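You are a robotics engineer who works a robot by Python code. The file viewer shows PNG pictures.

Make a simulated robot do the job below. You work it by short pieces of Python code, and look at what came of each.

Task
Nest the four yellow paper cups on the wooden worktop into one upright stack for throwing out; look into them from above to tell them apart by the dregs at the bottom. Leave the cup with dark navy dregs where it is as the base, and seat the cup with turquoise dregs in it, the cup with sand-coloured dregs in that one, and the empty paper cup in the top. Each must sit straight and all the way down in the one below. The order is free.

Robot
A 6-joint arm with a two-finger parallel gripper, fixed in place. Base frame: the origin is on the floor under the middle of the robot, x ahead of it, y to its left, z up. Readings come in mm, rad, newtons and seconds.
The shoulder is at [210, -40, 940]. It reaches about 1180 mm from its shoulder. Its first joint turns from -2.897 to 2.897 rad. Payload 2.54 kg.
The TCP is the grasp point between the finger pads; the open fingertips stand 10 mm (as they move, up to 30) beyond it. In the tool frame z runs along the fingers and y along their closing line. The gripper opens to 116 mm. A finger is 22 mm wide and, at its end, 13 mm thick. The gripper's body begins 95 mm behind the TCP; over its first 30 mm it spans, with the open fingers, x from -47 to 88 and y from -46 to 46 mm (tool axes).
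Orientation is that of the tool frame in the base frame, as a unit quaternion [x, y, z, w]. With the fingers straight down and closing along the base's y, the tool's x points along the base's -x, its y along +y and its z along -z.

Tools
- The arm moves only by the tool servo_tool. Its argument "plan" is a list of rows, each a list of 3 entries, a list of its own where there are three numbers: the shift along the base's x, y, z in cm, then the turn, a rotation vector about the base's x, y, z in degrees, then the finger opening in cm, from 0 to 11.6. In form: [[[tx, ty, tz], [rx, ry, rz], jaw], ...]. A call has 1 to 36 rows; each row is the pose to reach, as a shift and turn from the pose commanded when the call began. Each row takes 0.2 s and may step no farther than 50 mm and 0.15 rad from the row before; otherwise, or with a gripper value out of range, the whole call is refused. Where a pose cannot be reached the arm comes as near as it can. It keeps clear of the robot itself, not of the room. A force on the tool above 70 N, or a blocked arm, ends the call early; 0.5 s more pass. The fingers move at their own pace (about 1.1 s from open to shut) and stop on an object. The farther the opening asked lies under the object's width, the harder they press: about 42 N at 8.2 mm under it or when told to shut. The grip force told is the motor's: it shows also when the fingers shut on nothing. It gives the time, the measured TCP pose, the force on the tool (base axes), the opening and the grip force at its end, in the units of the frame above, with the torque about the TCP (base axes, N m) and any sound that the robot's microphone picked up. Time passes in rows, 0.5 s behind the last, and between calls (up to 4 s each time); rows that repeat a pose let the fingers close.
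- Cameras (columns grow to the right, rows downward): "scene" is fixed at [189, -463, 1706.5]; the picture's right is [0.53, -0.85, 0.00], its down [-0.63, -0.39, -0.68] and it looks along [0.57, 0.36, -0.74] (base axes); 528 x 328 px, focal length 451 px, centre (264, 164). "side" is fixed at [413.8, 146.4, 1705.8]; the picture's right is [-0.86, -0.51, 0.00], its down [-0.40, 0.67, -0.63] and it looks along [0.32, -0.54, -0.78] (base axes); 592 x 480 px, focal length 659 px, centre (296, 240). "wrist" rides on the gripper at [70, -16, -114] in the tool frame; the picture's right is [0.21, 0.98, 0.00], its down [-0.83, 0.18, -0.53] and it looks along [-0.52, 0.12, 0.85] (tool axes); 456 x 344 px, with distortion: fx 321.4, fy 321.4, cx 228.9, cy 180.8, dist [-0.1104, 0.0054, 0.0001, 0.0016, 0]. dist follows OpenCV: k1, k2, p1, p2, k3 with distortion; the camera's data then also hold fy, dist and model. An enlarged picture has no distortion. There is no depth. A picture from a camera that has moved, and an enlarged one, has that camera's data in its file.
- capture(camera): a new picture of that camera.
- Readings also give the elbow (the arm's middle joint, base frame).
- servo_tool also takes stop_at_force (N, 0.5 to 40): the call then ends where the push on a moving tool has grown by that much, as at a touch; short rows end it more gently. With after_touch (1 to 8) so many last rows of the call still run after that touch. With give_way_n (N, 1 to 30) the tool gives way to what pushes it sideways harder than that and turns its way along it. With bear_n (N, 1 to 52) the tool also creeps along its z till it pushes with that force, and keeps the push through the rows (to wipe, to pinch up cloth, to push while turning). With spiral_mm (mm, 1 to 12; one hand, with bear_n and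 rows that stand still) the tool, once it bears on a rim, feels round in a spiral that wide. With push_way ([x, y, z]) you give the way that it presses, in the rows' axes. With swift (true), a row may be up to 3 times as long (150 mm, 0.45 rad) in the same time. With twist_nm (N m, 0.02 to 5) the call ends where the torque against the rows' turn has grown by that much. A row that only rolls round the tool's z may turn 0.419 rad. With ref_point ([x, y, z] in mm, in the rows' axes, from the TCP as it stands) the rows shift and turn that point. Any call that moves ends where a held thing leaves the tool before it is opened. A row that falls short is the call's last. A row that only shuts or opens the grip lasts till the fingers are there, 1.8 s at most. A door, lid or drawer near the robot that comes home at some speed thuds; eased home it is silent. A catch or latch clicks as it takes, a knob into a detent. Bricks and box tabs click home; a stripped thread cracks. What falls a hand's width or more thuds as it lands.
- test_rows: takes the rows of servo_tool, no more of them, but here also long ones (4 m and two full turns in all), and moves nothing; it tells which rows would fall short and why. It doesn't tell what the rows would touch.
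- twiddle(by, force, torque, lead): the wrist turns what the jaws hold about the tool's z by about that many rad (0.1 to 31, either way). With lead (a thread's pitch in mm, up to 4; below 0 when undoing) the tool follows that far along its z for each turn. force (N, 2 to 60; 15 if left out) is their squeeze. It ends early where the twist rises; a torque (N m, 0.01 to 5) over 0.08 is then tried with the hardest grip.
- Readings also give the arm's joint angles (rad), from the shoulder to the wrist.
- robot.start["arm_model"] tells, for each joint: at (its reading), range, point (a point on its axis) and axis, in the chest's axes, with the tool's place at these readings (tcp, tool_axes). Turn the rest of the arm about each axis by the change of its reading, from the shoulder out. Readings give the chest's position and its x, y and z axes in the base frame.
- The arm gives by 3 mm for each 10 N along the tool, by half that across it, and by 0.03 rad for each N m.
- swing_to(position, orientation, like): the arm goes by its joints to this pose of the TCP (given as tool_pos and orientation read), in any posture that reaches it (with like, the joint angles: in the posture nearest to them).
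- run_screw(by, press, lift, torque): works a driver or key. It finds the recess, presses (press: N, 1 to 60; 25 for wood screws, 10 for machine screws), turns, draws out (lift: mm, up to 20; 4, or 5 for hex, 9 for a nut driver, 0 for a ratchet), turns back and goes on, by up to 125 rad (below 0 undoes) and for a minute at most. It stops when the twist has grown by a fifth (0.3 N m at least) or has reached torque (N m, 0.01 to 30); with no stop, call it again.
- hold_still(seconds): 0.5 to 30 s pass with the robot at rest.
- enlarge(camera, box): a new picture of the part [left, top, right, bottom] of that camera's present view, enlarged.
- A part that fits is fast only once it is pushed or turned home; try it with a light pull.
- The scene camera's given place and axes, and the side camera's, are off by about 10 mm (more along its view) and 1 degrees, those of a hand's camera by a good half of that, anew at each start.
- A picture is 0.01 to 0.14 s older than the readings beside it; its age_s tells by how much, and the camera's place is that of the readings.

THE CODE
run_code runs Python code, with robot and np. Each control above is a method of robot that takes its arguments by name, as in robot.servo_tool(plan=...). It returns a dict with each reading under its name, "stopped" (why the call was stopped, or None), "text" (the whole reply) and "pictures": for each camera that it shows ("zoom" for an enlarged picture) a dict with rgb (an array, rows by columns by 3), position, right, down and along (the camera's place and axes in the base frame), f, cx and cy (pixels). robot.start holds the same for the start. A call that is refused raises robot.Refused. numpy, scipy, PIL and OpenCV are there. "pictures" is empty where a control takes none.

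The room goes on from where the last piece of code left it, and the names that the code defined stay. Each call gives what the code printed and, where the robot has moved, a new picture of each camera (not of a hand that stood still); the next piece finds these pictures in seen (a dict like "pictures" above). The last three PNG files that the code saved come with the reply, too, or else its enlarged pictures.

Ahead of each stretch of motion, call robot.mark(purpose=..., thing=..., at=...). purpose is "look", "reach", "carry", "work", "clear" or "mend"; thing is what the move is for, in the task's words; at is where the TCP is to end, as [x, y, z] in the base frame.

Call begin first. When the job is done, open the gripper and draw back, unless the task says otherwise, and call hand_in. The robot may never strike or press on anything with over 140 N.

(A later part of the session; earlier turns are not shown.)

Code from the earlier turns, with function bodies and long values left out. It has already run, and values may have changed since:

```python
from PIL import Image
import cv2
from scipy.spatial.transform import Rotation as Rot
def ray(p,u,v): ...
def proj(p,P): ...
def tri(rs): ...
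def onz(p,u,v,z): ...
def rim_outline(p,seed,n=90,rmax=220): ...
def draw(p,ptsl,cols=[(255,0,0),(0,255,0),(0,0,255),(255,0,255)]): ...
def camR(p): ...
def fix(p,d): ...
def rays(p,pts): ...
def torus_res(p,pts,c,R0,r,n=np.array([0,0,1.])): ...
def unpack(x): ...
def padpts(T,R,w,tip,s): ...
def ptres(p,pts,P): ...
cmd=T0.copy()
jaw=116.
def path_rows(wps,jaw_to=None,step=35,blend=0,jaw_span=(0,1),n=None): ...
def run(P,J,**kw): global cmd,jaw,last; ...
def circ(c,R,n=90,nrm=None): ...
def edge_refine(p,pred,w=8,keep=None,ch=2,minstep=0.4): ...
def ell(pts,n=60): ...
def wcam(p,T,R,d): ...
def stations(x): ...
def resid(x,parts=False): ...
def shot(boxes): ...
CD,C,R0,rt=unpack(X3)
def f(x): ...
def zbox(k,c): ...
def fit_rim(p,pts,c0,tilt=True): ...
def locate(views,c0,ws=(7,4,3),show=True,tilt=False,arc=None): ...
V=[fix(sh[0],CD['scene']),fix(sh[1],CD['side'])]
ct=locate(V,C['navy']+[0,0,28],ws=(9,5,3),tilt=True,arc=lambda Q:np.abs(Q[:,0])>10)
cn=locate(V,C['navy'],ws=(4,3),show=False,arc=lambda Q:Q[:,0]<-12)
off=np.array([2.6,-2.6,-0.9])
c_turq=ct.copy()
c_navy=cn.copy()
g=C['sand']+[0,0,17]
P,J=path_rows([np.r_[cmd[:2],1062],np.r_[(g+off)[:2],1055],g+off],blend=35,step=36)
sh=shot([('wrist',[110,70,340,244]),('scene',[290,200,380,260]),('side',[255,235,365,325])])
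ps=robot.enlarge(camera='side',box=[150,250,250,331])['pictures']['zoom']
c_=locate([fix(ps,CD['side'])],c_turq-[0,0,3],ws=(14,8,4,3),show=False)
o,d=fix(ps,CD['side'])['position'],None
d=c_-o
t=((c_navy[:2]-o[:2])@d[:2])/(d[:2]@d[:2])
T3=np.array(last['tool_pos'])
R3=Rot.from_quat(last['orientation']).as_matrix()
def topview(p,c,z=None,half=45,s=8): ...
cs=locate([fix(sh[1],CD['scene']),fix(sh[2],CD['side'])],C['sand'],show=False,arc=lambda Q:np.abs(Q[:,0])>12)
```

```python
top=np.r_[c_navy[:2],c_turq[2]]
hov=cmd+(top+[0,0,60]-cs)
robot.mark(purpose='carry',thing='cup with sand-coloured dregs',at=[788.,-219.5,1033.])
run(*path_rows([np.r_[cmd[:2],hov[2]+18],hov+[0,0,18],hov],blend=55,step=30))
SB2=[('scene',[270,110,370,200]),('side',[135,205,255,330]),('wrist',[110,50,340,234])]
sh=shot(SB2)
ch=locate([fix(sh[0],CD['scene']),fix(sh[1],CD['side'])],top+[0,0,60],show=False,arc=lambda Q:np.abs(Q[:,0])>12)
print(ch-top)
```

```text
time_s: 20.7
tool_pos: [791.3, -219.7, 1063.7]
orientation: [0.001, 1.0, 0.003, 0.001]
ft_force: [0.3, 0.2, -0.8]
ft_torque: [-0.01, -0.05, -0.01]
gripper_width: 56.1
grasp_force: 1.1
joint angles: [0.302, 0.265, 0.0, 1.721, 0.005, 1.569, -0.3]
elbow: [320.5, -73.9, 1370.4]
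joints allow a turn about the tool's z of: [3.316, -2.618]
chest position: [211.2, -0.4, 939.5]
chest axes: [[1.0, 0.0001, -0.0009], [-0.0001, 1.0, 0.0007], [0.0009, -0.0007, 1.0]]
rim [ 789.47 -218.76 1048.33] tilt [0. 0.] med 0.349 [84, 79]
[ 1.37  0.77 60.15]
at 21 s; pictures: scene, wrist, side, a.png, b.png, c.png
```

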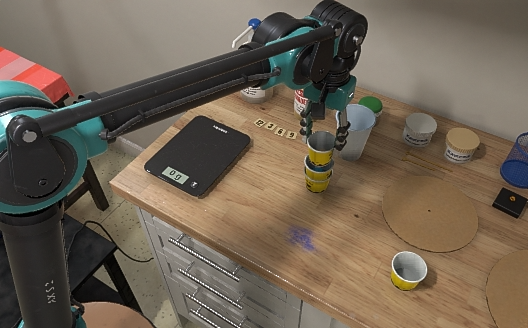

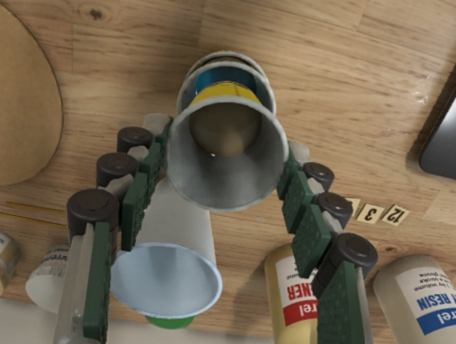

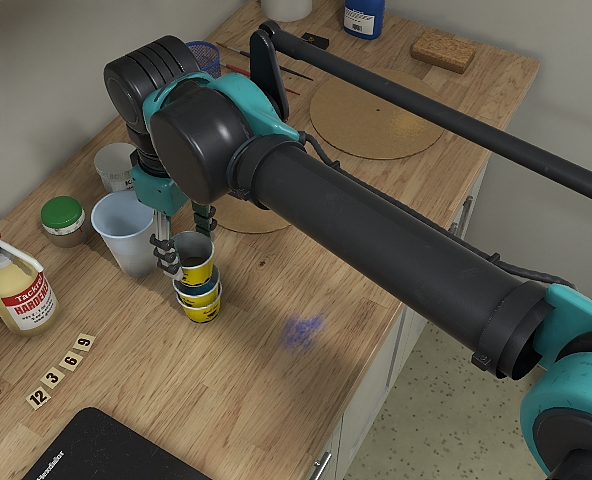

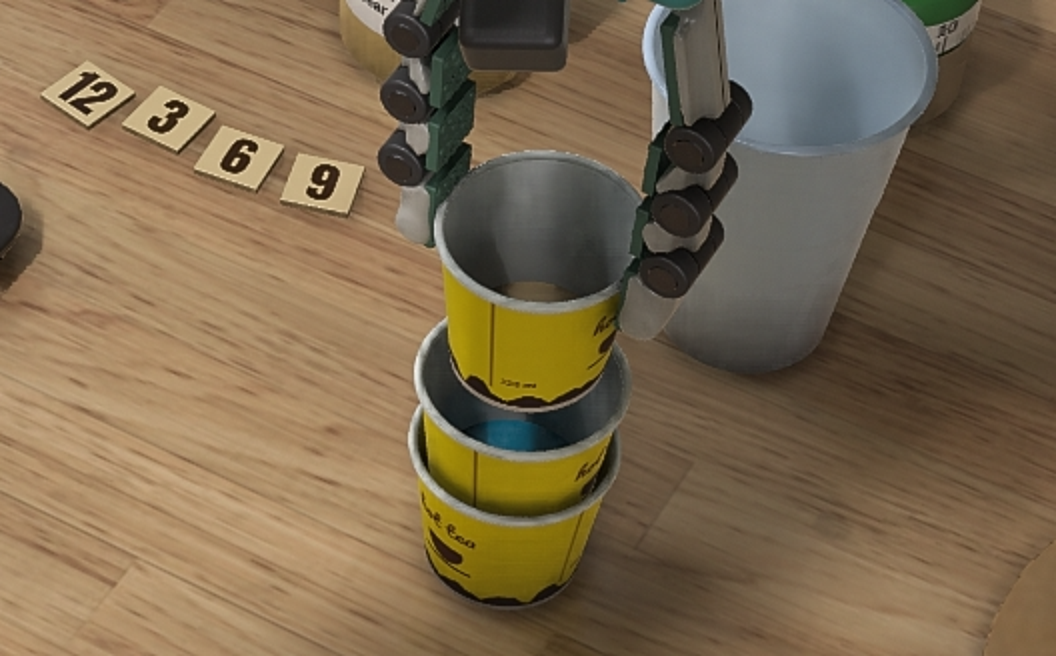

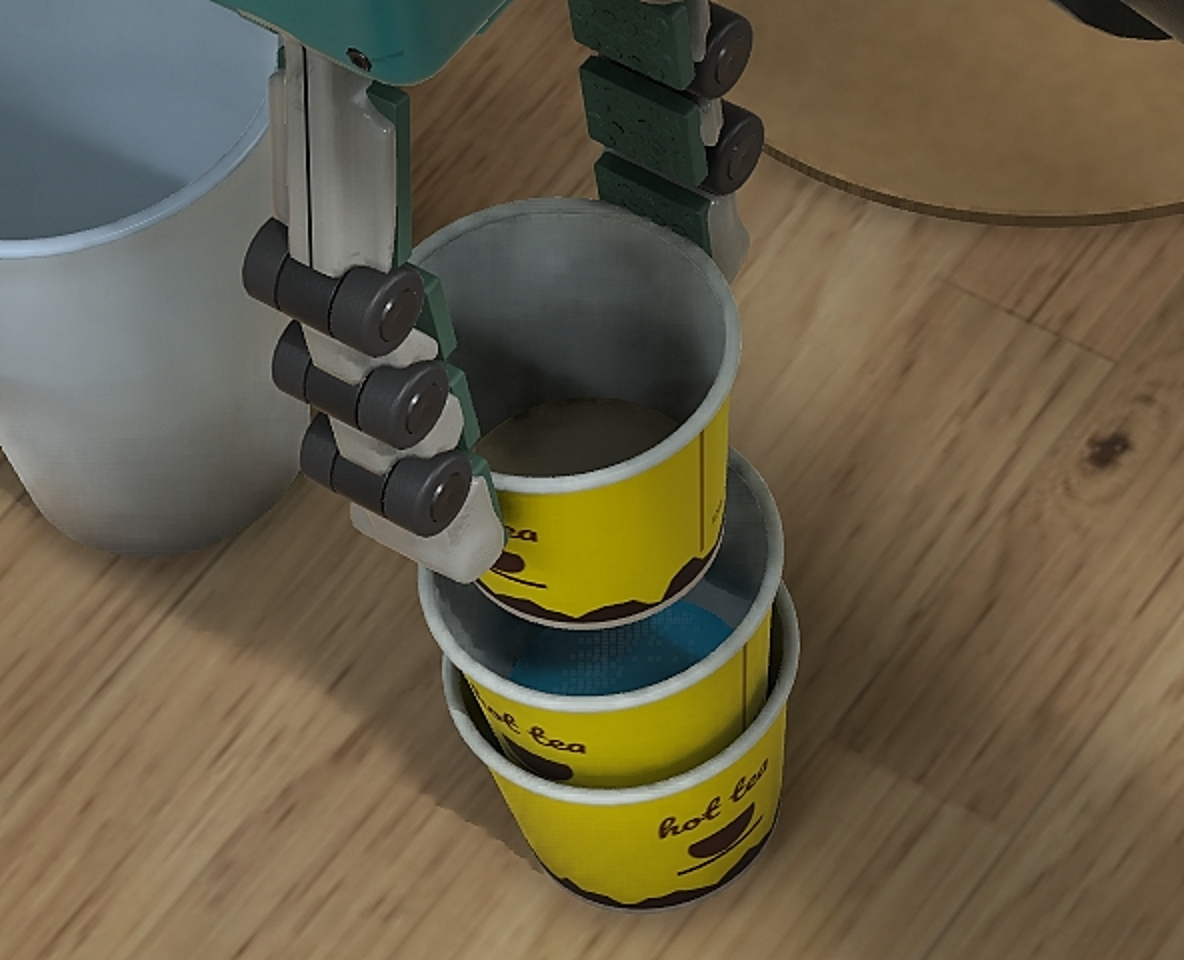

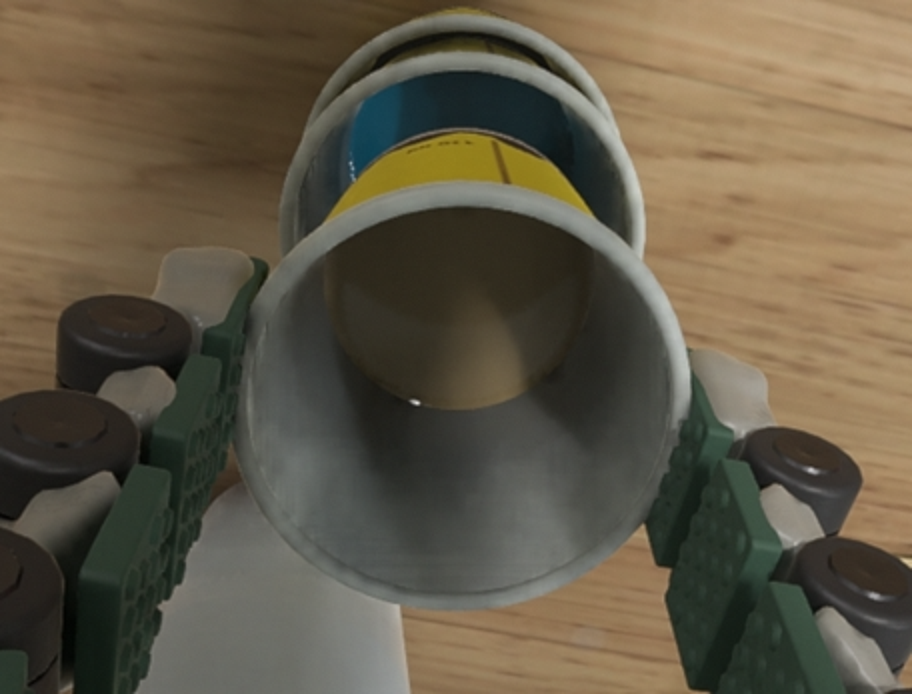

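```python
d=top+[0,0,25.5]-ch
P=np.array([cmd+np.r_[d[:2]*min(1,u*3),d[2]*u] for u in (0.12,0.4,0.65,0.8,0.9,0.96,1)])
run(P,[jaw]*len(P),stop_at_force=3.0)
sh=shot(SB2)
V=[fix(sh[0],CD['scene']),fix(sh[1],CD['side'])]
c_sand=locate(V,top+[0,0,28],show=False,arc=lambda Q:np.abs(Q[:,0])>12)
c_turq=locate(V,c_turq,show=False,arc=lambda Q:Q[:,0]<-12)
c_navy=locate(V,c_navy,show=False,arc=lambda Q:Q[:,0]<-12)
print(c_sand-c_turq,c_turq-c_navy)
```

```text
time_s: 22.8
tool_pos: [788.2, -220.0, 1031.0]
orientation: [0.001, 1.0, 0.003, 0.001]
ft_force: [-0.2, 0.2, 0.9]
ft_torque: [-0.01, -0.03, -0.01]
gripper_width: 56.3
grasp_force: 1.0
joint angles: [0.305, 0.272, 0.0, 1.806, 0.005, 1.569, -0.304]
elbow: [325.2, -75.5, 1368.1]
joints allow a turn about the tool's z of: [3.316, -2.618]
chest position: [211.2, -0.4, 939.5]
chest axes: [[1.0, 0.0, -0.0008], [0.0, 1.0, 0.0007], [0.0008, -0.0007, 1.0]]
rim [ 786.34 -219.69 1014.53] tilt [0. 0.] med 0.333 [80, 69]
rim [ 786.34 -220.22  987.93] tilt [0. 0.] med 0.074 [45, 44]
rim [ 786.93 -220.03  958.79] tilt [0. 0.] med 0.055 [45, 43]
[-0.01  0.53 26.61] [-0.59 -0.19 29.13]
at 23 s; pictures: scene, wrist, side, a.png, b.png, c.png
```

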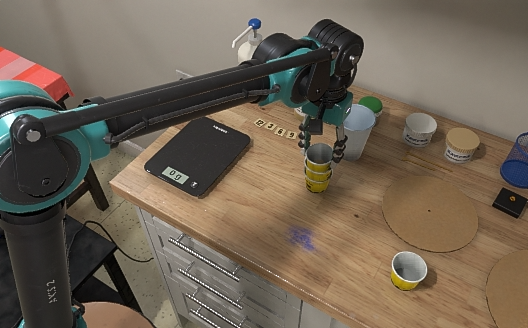

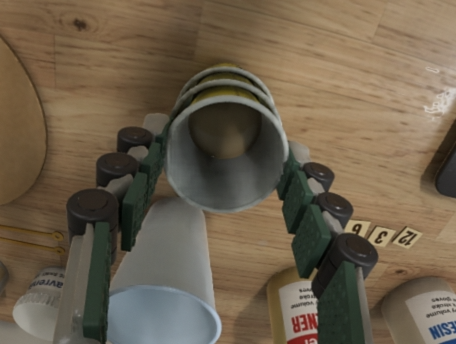

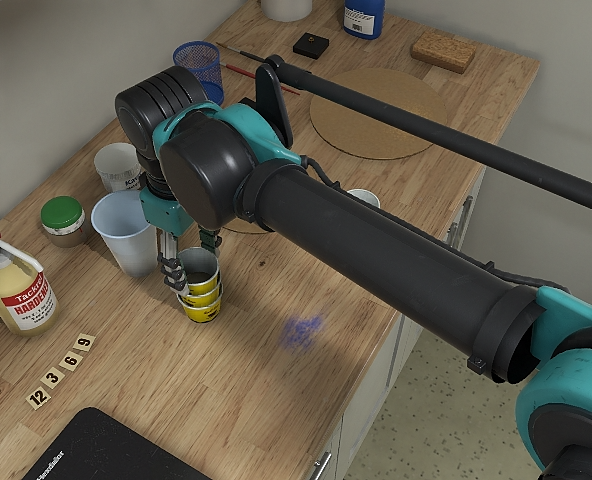

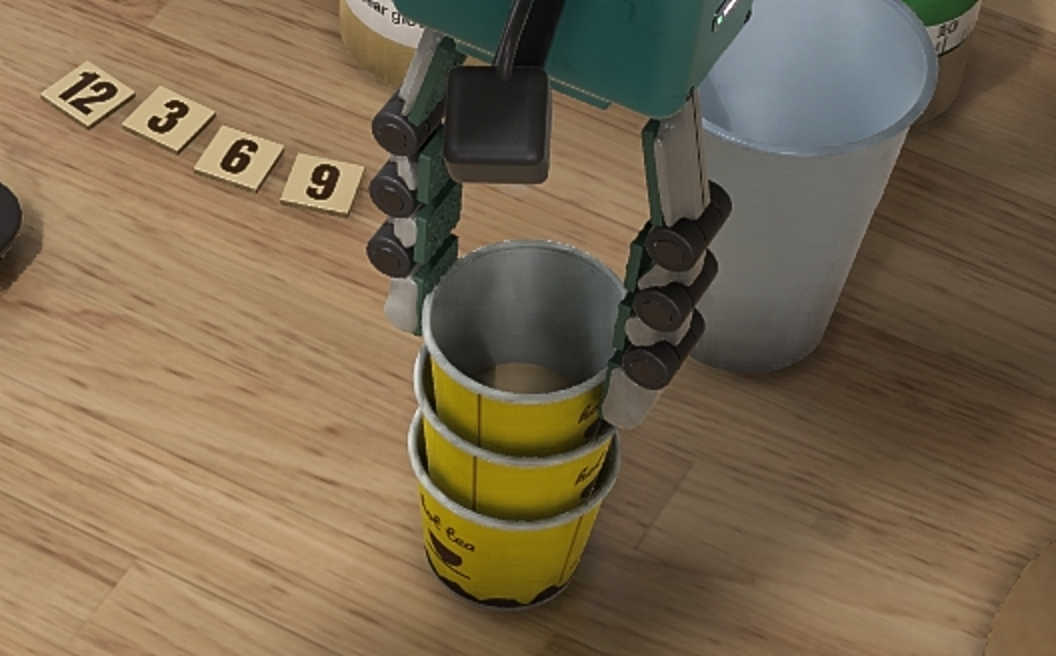

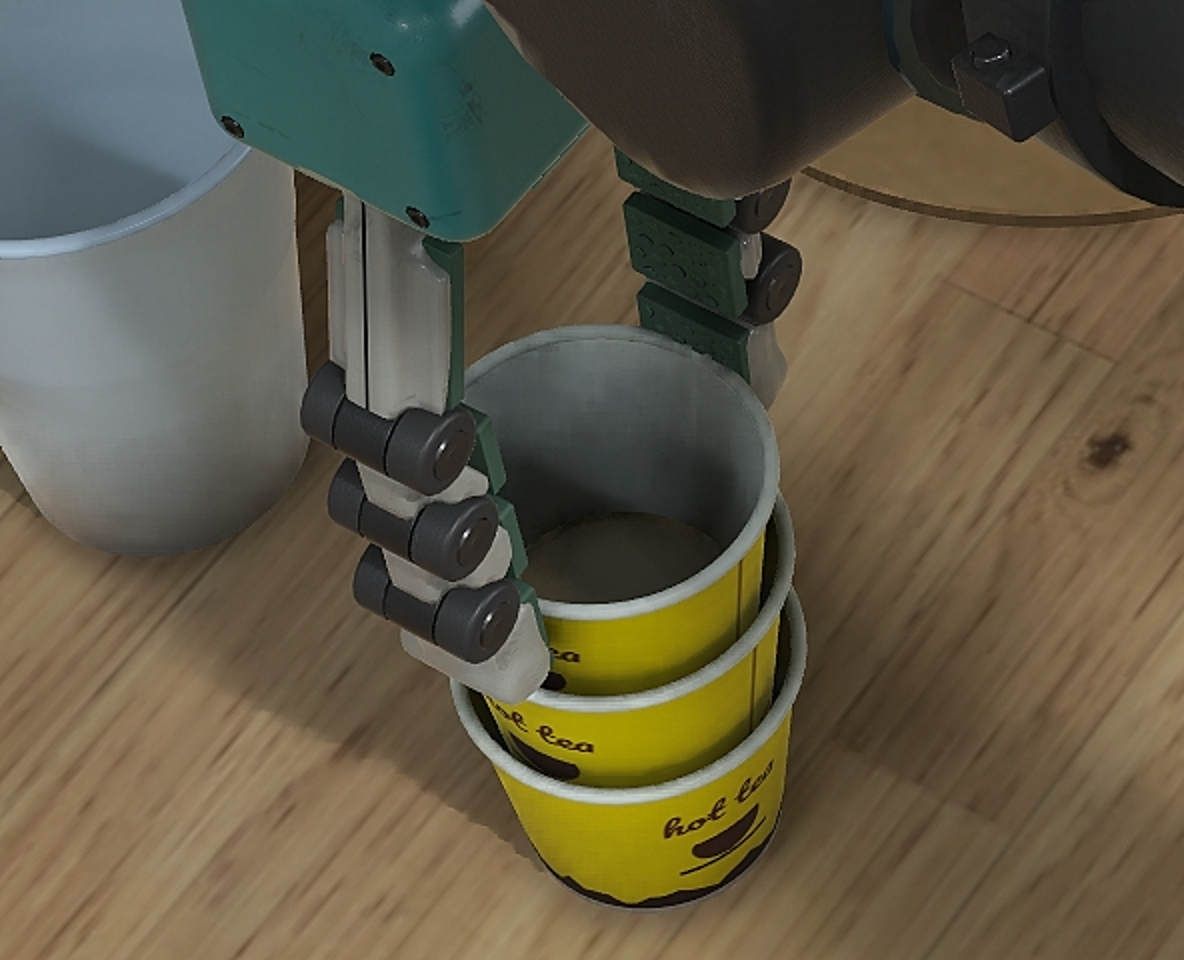

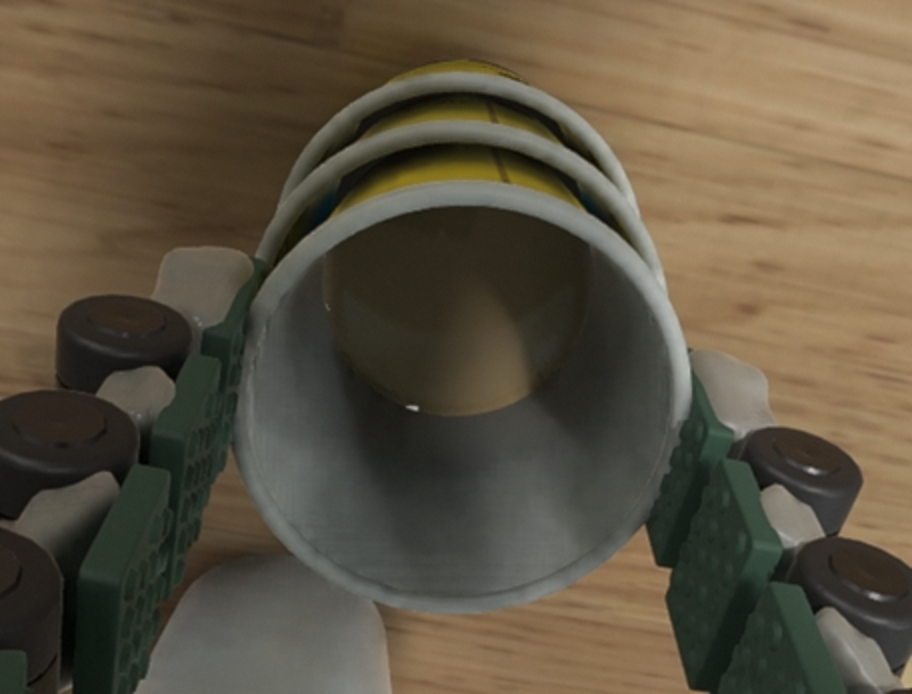

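```python
off=np.array([2.6,-0.5,0.])
robot.mark(purpose='clear',thing='cup with sand-coloured dregs',at=[788.,-220.,1043.])
run([cmd.copy(),cmd+[0,0,2],cmd+[0,0,12]],[70,74,78])
g=C['empty']+[0,0,17]
robot.mark(purpose='reach',thing='empty paper cup',at=[float(v) for v in g])
P,J=path_rows([np.r_[cmd[:2],1088],np.r_[(g+off)[:2],1062],g+off],blend=40,step=42)
run(np.vstack([P,P[-1]]),np.r_[J,58.0])
sh=shot([('wrist',[110,70,340,244]),('scene',[365,238,455,298]),('side',[305,165,415,255])])
ce=locate([fix(sh[1],CD['scene']),fix(sh[2],CD['side'])],C['empty'],show=False,arc=lambda Q:np.abs(Q[:,0])>12)
```

```text
time_s: 24.0
tool_pos: [787.9, -220.1, 1043.0]
orientation: [0.001, 1.0, 0.002, 0.002]
ft_force: [-0.7, 0.8, -0.7]
ft_torque: [-0.02, 0.0, -0.01]
gripper_width: 78.1
grasp_force: 0.0
joint angles: [0.304, 0.267, 0.0, 1.775, 0.003, 1.567, -0.302]
elbow: [322.5, -73.7, 1371.7]
joints allow a turn about the tool's z of: [3.316, -2.618]
chest position: [211.2, -0.4, 939.5]
chest axes: [[1.0, 0.0, -0.0008], [0.0, 1.0, 0.0007], [0.0008, -0.0007, 1.0]]
time_s: 27.8
tool_pos: [673.2, -466.5, 974.4]
orientation: [0.001, 1.0, 0.002, 0.001]
ft_force: [-0.3, -0.8, -0.4]
ft_torque: [0.0, -0.01, 0.0]
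gripper_width: 58.4
grasp_force: 0.5
joint angles: [0.747, 0.36, 0.0, 1.918, 0.003, 1.569, -0.745]
elbow: [322.7, -143.6, 1359.5]
joints allow a turn about the tool's z of: [3.665, -2.269]
chest position: [211.1, -1.1, 939.5]
chest axes: [[1.0, 0.0, -0.0008], [0.0, 1.0, 0.0013], [0.0008, -0.0013, 1.0]]
rim [ 669.31 -465.5   958.73] tilt [0. 0.] med 0.114 [71, 65]
at 28 s; pictures: scene, wrist, side, a.png, b.png, c.png
```

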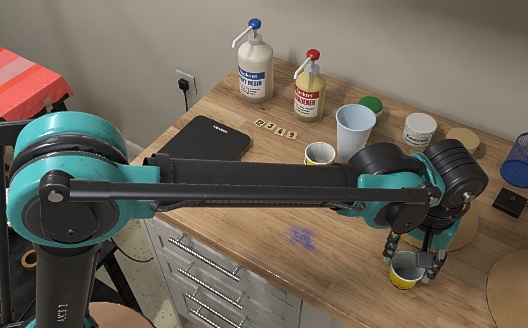

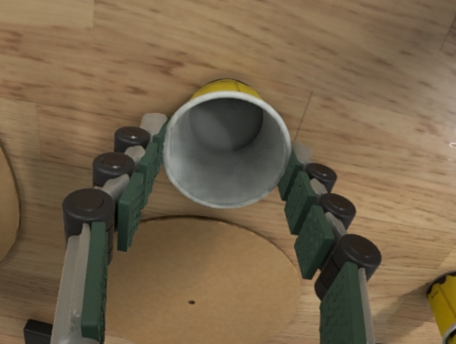

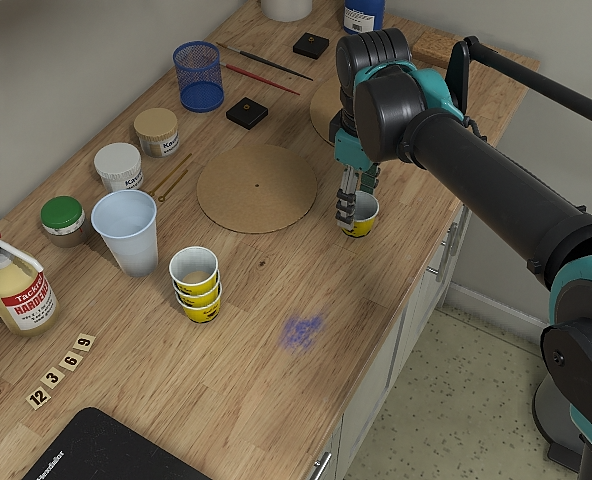

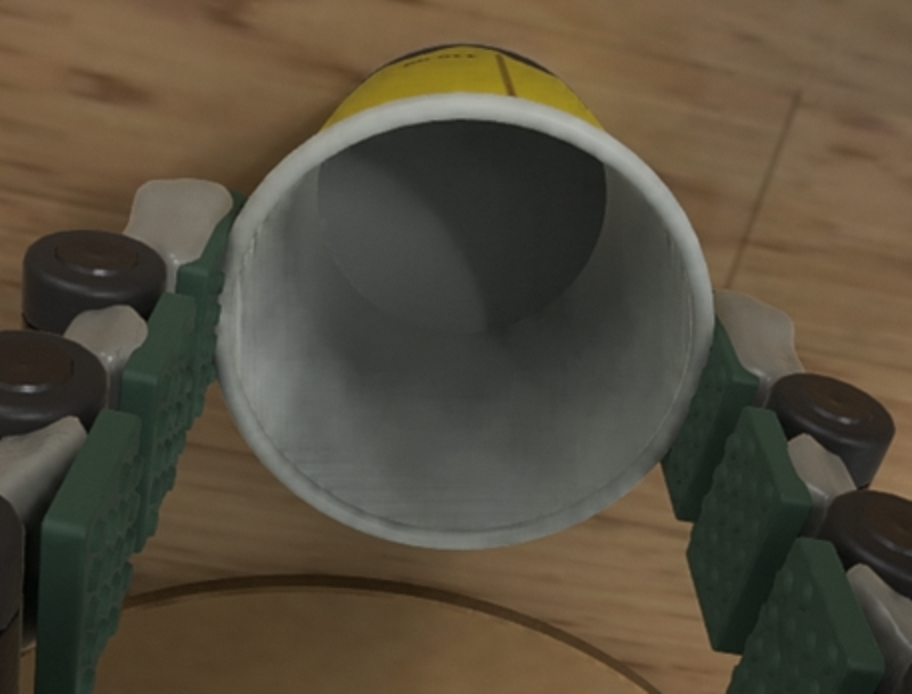

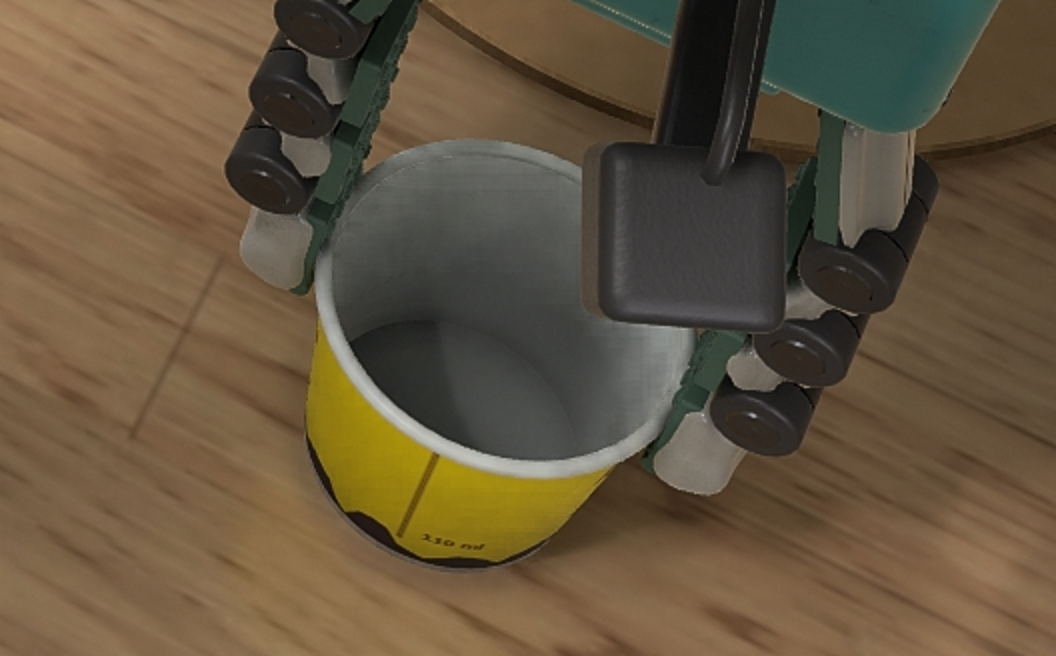

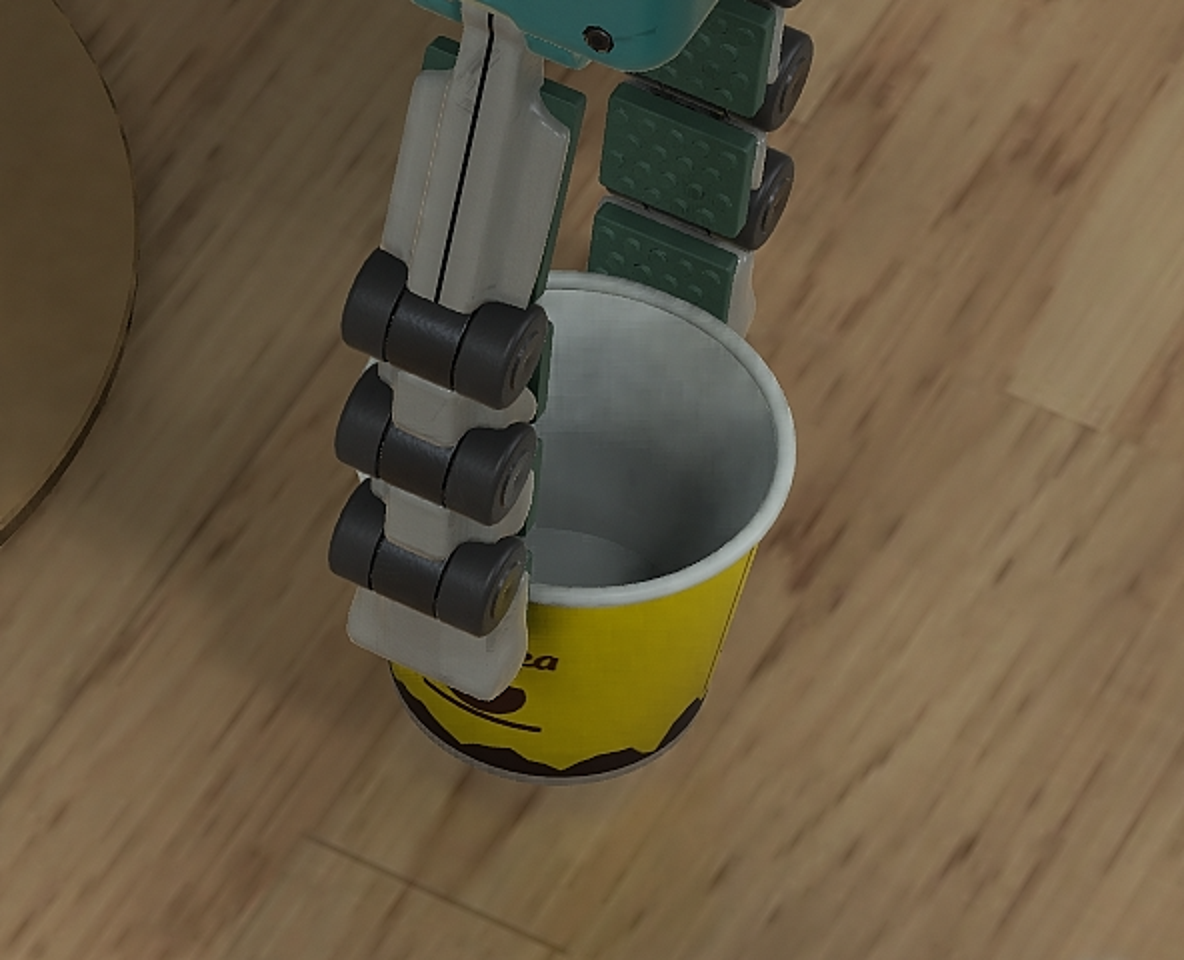

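```python
ps=robot.enlarge(camera='side',box=[145,238,255,331])['pictures']['zoom']
pc=robot.enlarge(camera='scene',box=[276,130,364,185])['pictures']['zoom']
c_sand=locate([fix(ps,CD['side']),fix(pc,CD['scene'])],c_sand,show=False)
top=c_sand.copy()
assert np.linalg.norm(top-[786.5,-220,1015])<4
hov=cmd+(top+[0,0,60]-ce)
robot.mark(purpose='carry',thing='empty paper cup',at=[789.,-220.,1057.])
run(*path_rows([np.r_[cmd[:2],hov[2]+10],hov+[0,0,22],hov],blend=80,step=36))
SB3=[('scene',[270,105,370,200]),('side',[130,195,260,330]),('wrist',[110,40,340,234])]
sh=shot(SB3)
V=[fix(sh[0],CD['scene']),fix(sh[1],CD['side'])]
ch=locate(V,top+[0,0,60],ws=(12,7,4,3),show=False,arc=lambda Q:np.abs(Q[:,0])>12)
print(ch-top)
```

```text
rim [ 788.   -219.02 1015.42] tilt [0. 0.] med 0.064 [120, 120]
time_s: 31.3
tool_pos: [787.8, -222.5, 1092.7]
orientation: [0.0, 1.0, 0.0, -0.001]
ft_force: [0.2, 0.2, 0.4]
ft_torque: [-0.01, -0.01, -0.02]
gripper_width: 58.4
grasp_force: 0.9
joint angles: [0.305, 0.253, 0.0, 1.655, 0.0, 1.571, -0.304]
elbow: [317.3, -74.5, 1366.3]
joints allow a turn about the tool's z of: [3.316, -2.618]
chest position: [211.2, -0.5, 939.5]
chest axes: [[1.0, 0.0, -0.0008], [0.0, 1.0, 0.0007], [0.0008, -0.0007, 1.0]]
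rim [ 785.02 -221.39 1074.58] tilt [0. 0.] med 0.183 [81, 71]
[-2.98 -2.37 59.16]
at 31 s; pictures: scene, wrist, side, a.png, b.png, c.png
```

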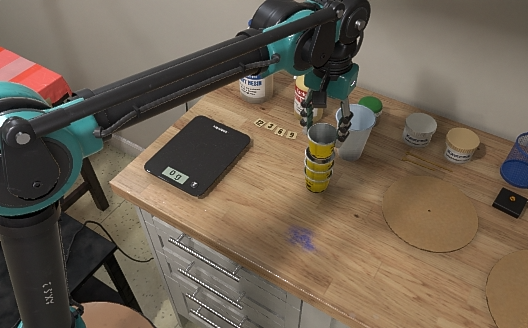

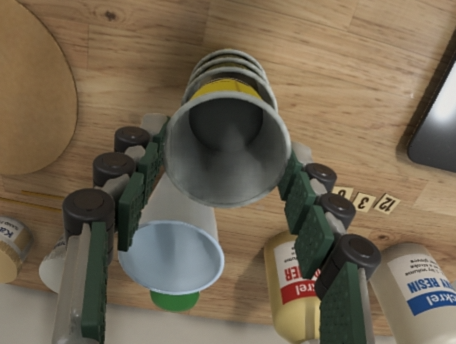

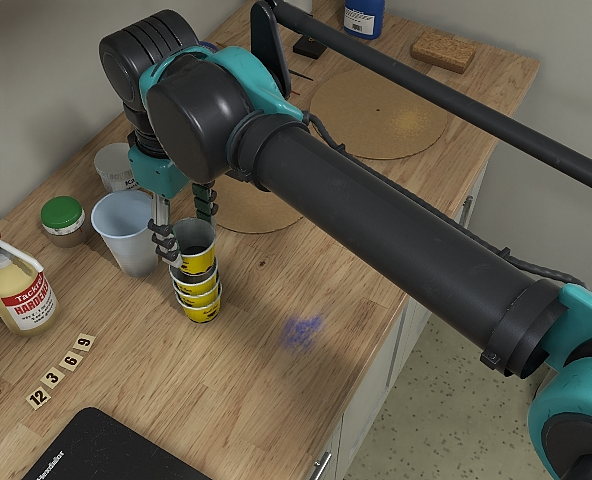

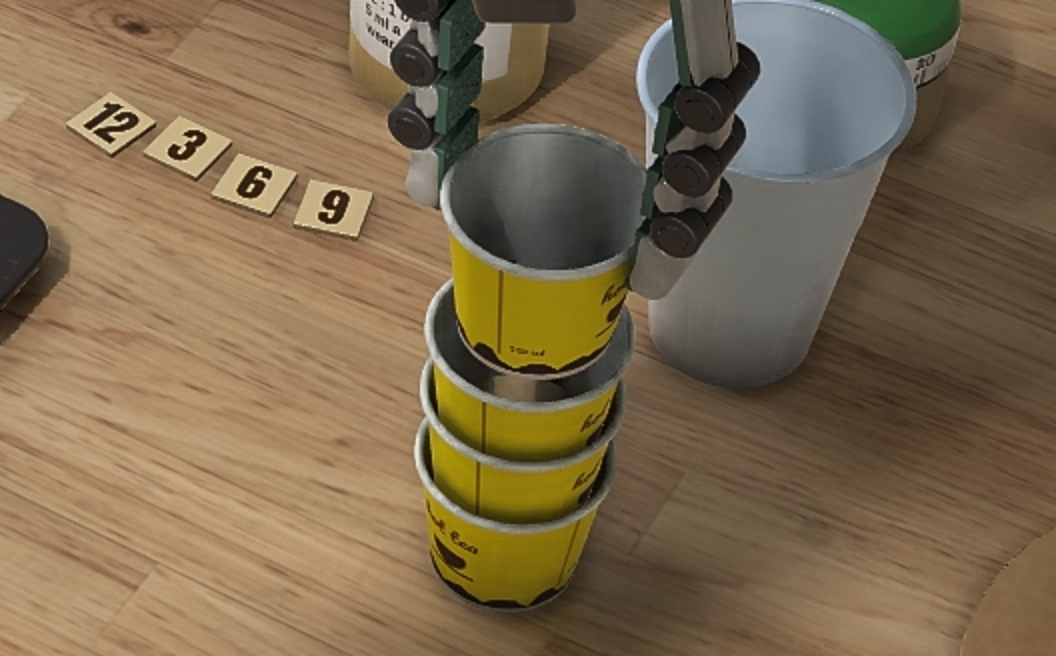

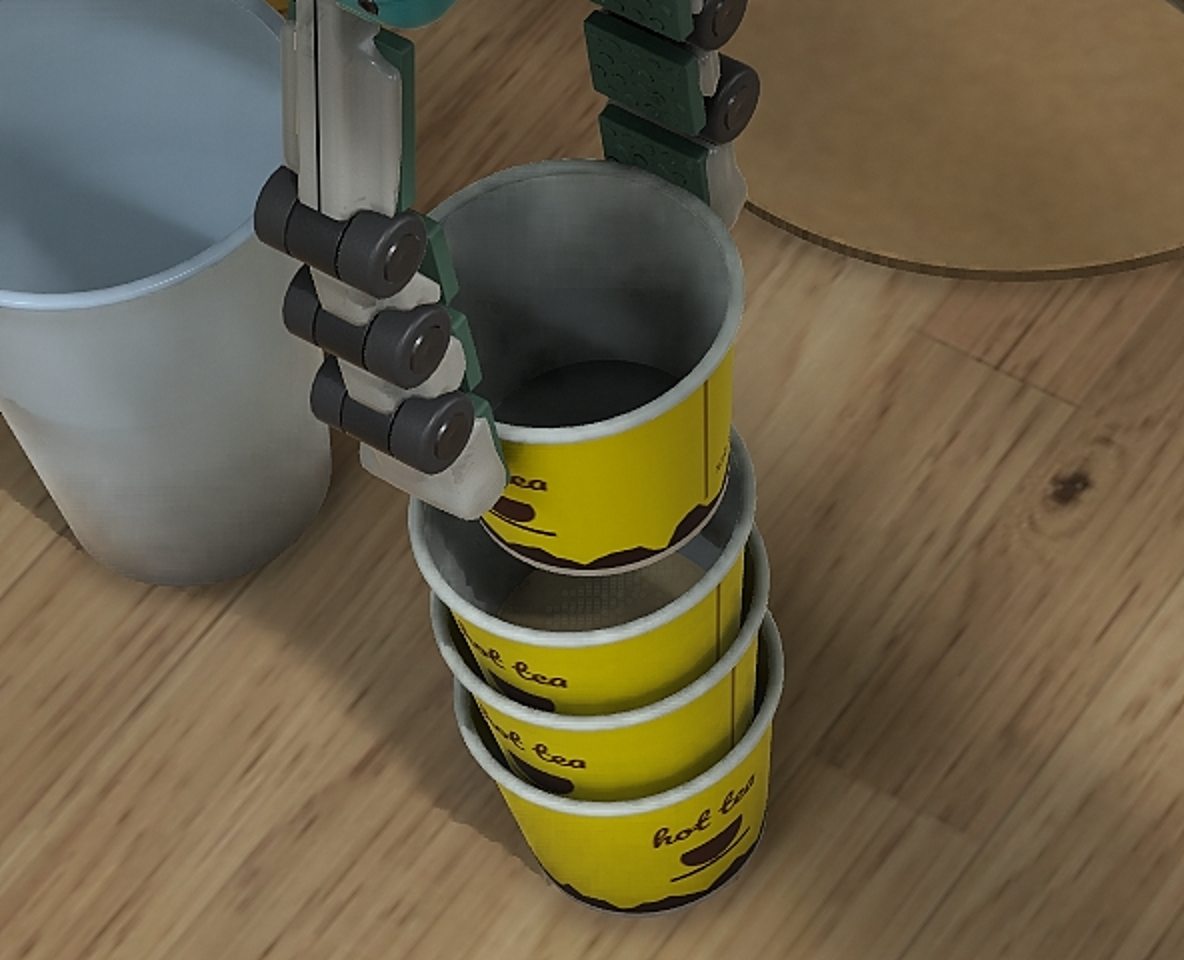

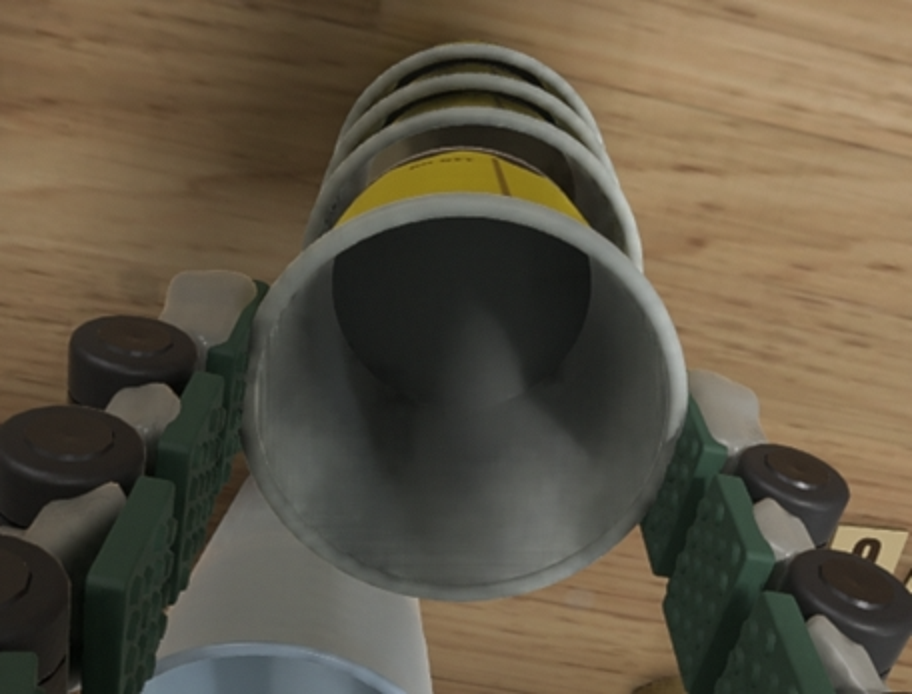

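```python
d=np.array([787.5,-219.4,top[2]+24.5])-ch
P=np.array([cmd+np.r_[d[:2]*min(1,u*8),d[2]*u] for u in (0.1,0.35,0.62,0.8,0.9,0.96,1)])
run(P,[jaw]*len(P),stop_at_force=3.0)
sh=shot(SB3)
V=[fix(sh[0],CD['scene']),fix(sh[1],CD['side'])]
c_emp=top+[0,0,27]
def stack(V):
    global c_emp,c_sand,c_turq,c_navy
    c_emp=locate(V,c_emp,show=False,tilt=True,arc=lambda Q:np.abs(Q[:,0])>12)
    c_sand=locate(V,c_sand,show=False,arc=lambda Q:Q[:,0]<-12)
    c_turq=locate(V,c_turq,show=False,arc=lambda Q:Q[:,0]<-12)
    c_navy=locate(V,c_navy,show=False,arc=lambda Q:Q[:,0]<-12)
    print(c_emp-c_sand,c_sand-c_turq,c_turq-c_navy)
stack(V)
```

```text
time_s: 33.5
tool_pos: [793.2, -219.2, 1059.5]
orientation: [0.0, 1.0, 0.001, -0.001]
ft_force: [-0.7, 0.6, 1.0]
ft_torque: [0.04, 0.0, 0.02]
gripper_width: 58.4
grasp_force: 1.2
joint angles: [0.298, 0.271, 0.0, 1.731, 0.002, 1.571, -0.297]
elbow: [324.5, -74.3, 1367.7]
joints allow a turn about the tool's z of: [3.316, -2.618]
chest position: [211.2, -0.4, 939.5]
chest axes: [[1.0, 0.0, -0.0008], [0.0, 1.0, 0.0007], [0.0008, -0.0007, 1.0]]
rim [ 788.73 -218.07 1043.94] tilt [ 0.65 -0.63] med 0.133 [80, 73]
rim [ 788.14 -219.05 1015.38] tilt [0. 0.] med 0.086 [45, 44]
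rim [ 788.34 -219.16  987.99] tilt [0. 0.] med 0.065 [45, 44]
rim [ 788.35 -219.23  958.72] tilt [0. 0.] med 0.057 [45, 44]
[ 0.59  0.98 28.56] [-0.2  0.1 27.4] [-0.02  0.07 29.26]
at 33 s; pictures: scene, wrist, side, a.png, b.png, c.png
```

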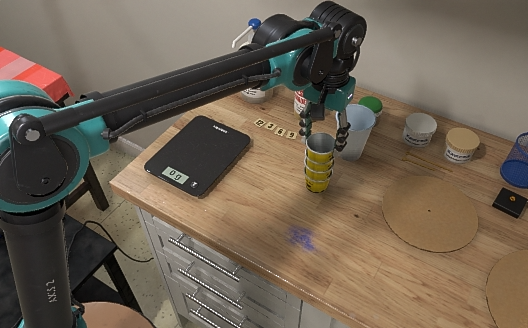

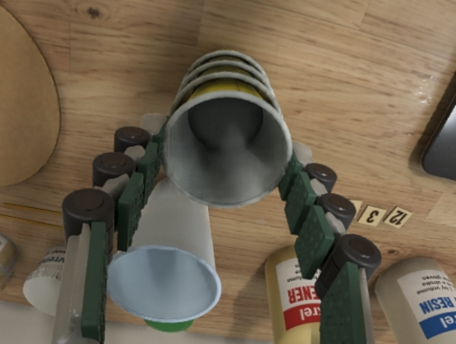

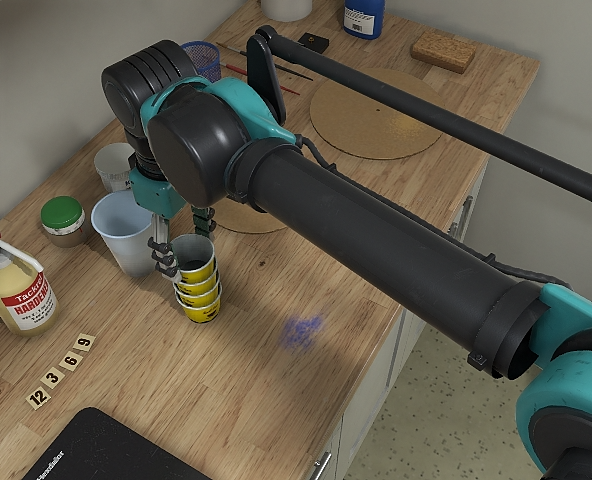

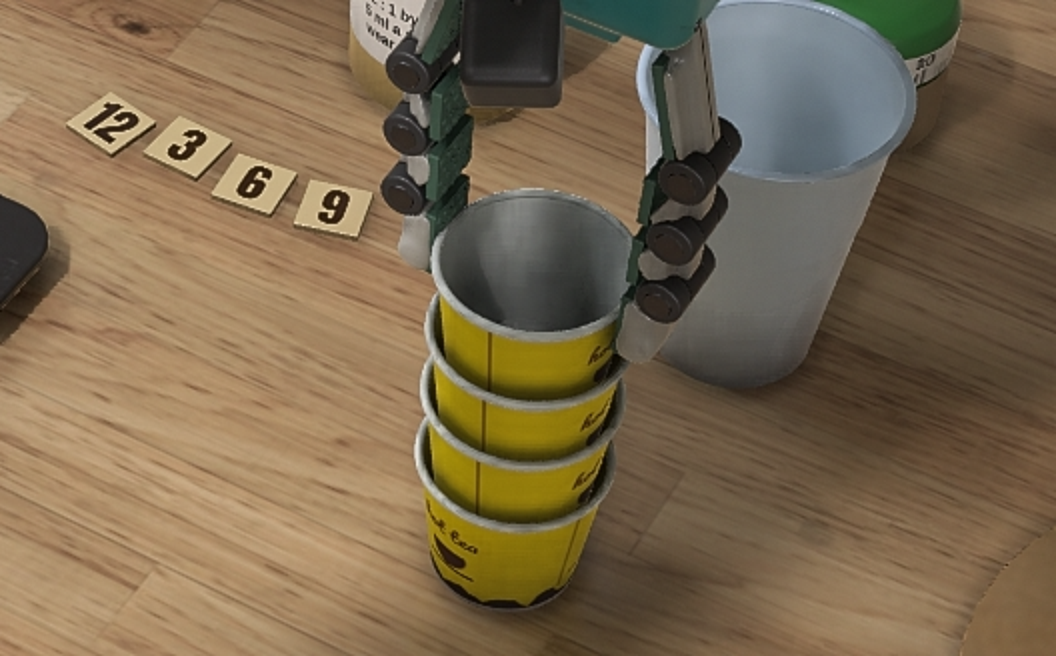

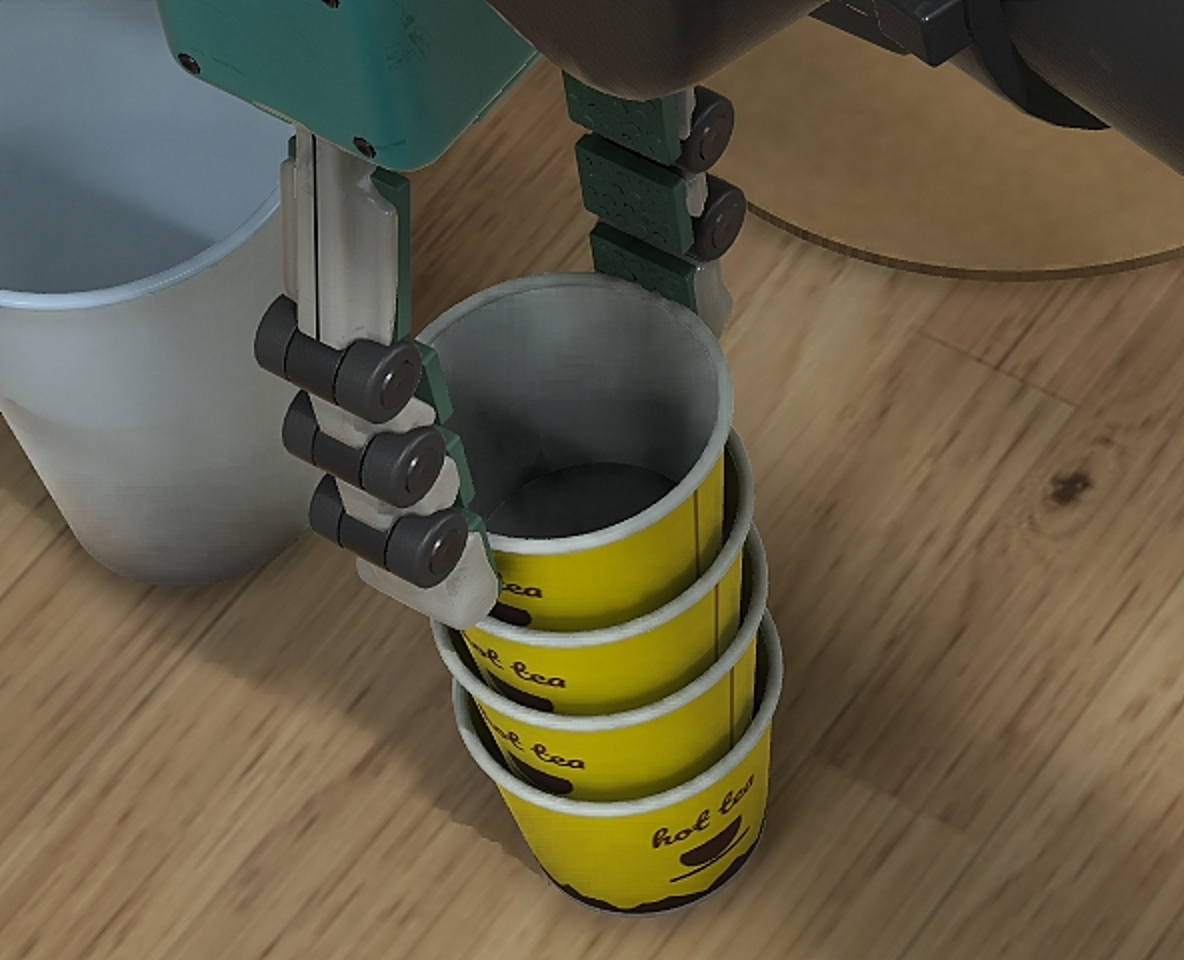

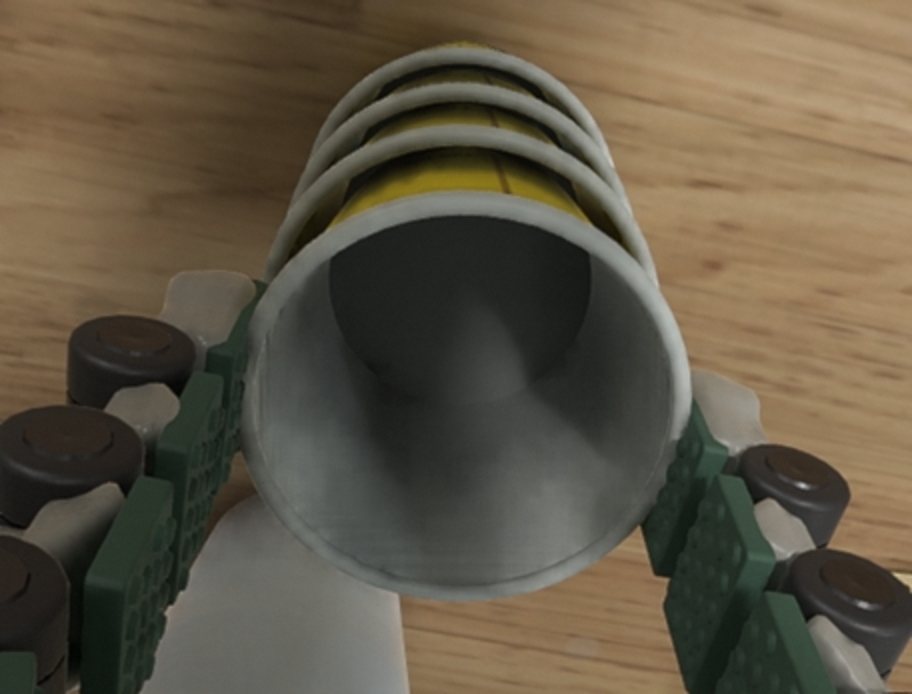

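```python
robot.mark(purpose='work',thing='stack of paper cups',at=[790.,-220.,1074.])
c0=cmd.copy()
P=[c0,c0+[0,0,1],c0+[-0.5,0,7],c0+[-1.5,-0.3,16],c0+[-2,-0.5,21],c0+[-2,-0.5,22],c0+[-2,-0.5,22]]
run(np.array(P),[68,68,68,68,68,68,50])
sh=shot(SB3)
V=[fix(sh[0],CD['scene']),fix(sh[1],CD['side'])]
stack(V)
```

```text
time_s: 36.0
tool_pos: [787.8, -218.5, 1082.3]
orientation: [0.001, 1.0, 0.002, 0.0]
ft_force: [-0.8, 0.2, -0.5]
ft_torque: [0.04, 0.0, 0.01]
gripper_width: 49.6
grasp_force: 0.1
joint angles: [0.3, 0.257, 0.0, 1.679, 0.002, 1.573, -0.3]
elbow: [319.7, -70.6, 1370.3]
joints allow a turn about the tool's z of: [3.316, -2.618]
chest position: [211.2, -0.4, 939.5]
chest axes: [[1.0, 0.0, -0.0008], [0.0, 1.0, 0.0007], [0.0008, -0.0007, 1.0]]
rim [ 788.56 -218.29 1043.98] tilt [-0.07 -0.28] med 0.161 [78, 64]
rim [ 787.9  -219.23 1015.56] tilt [0. 0.] med 0.083 [45, 45]
rim [ 788.18 -219.28  988.03] tilt [0. 0.] med 0.054 [45, 44]
rim [ 788.22 -219.32  958.77] tilt [0. 0.] med 0.058 [45, 44]
[ 0.66  0.94 28.42] [-0.27  0.05 27.54] [-0.05  0.04 29.26]
at 36 s; pictures: scene, wrist, side, a.png, b.png, c.png
```

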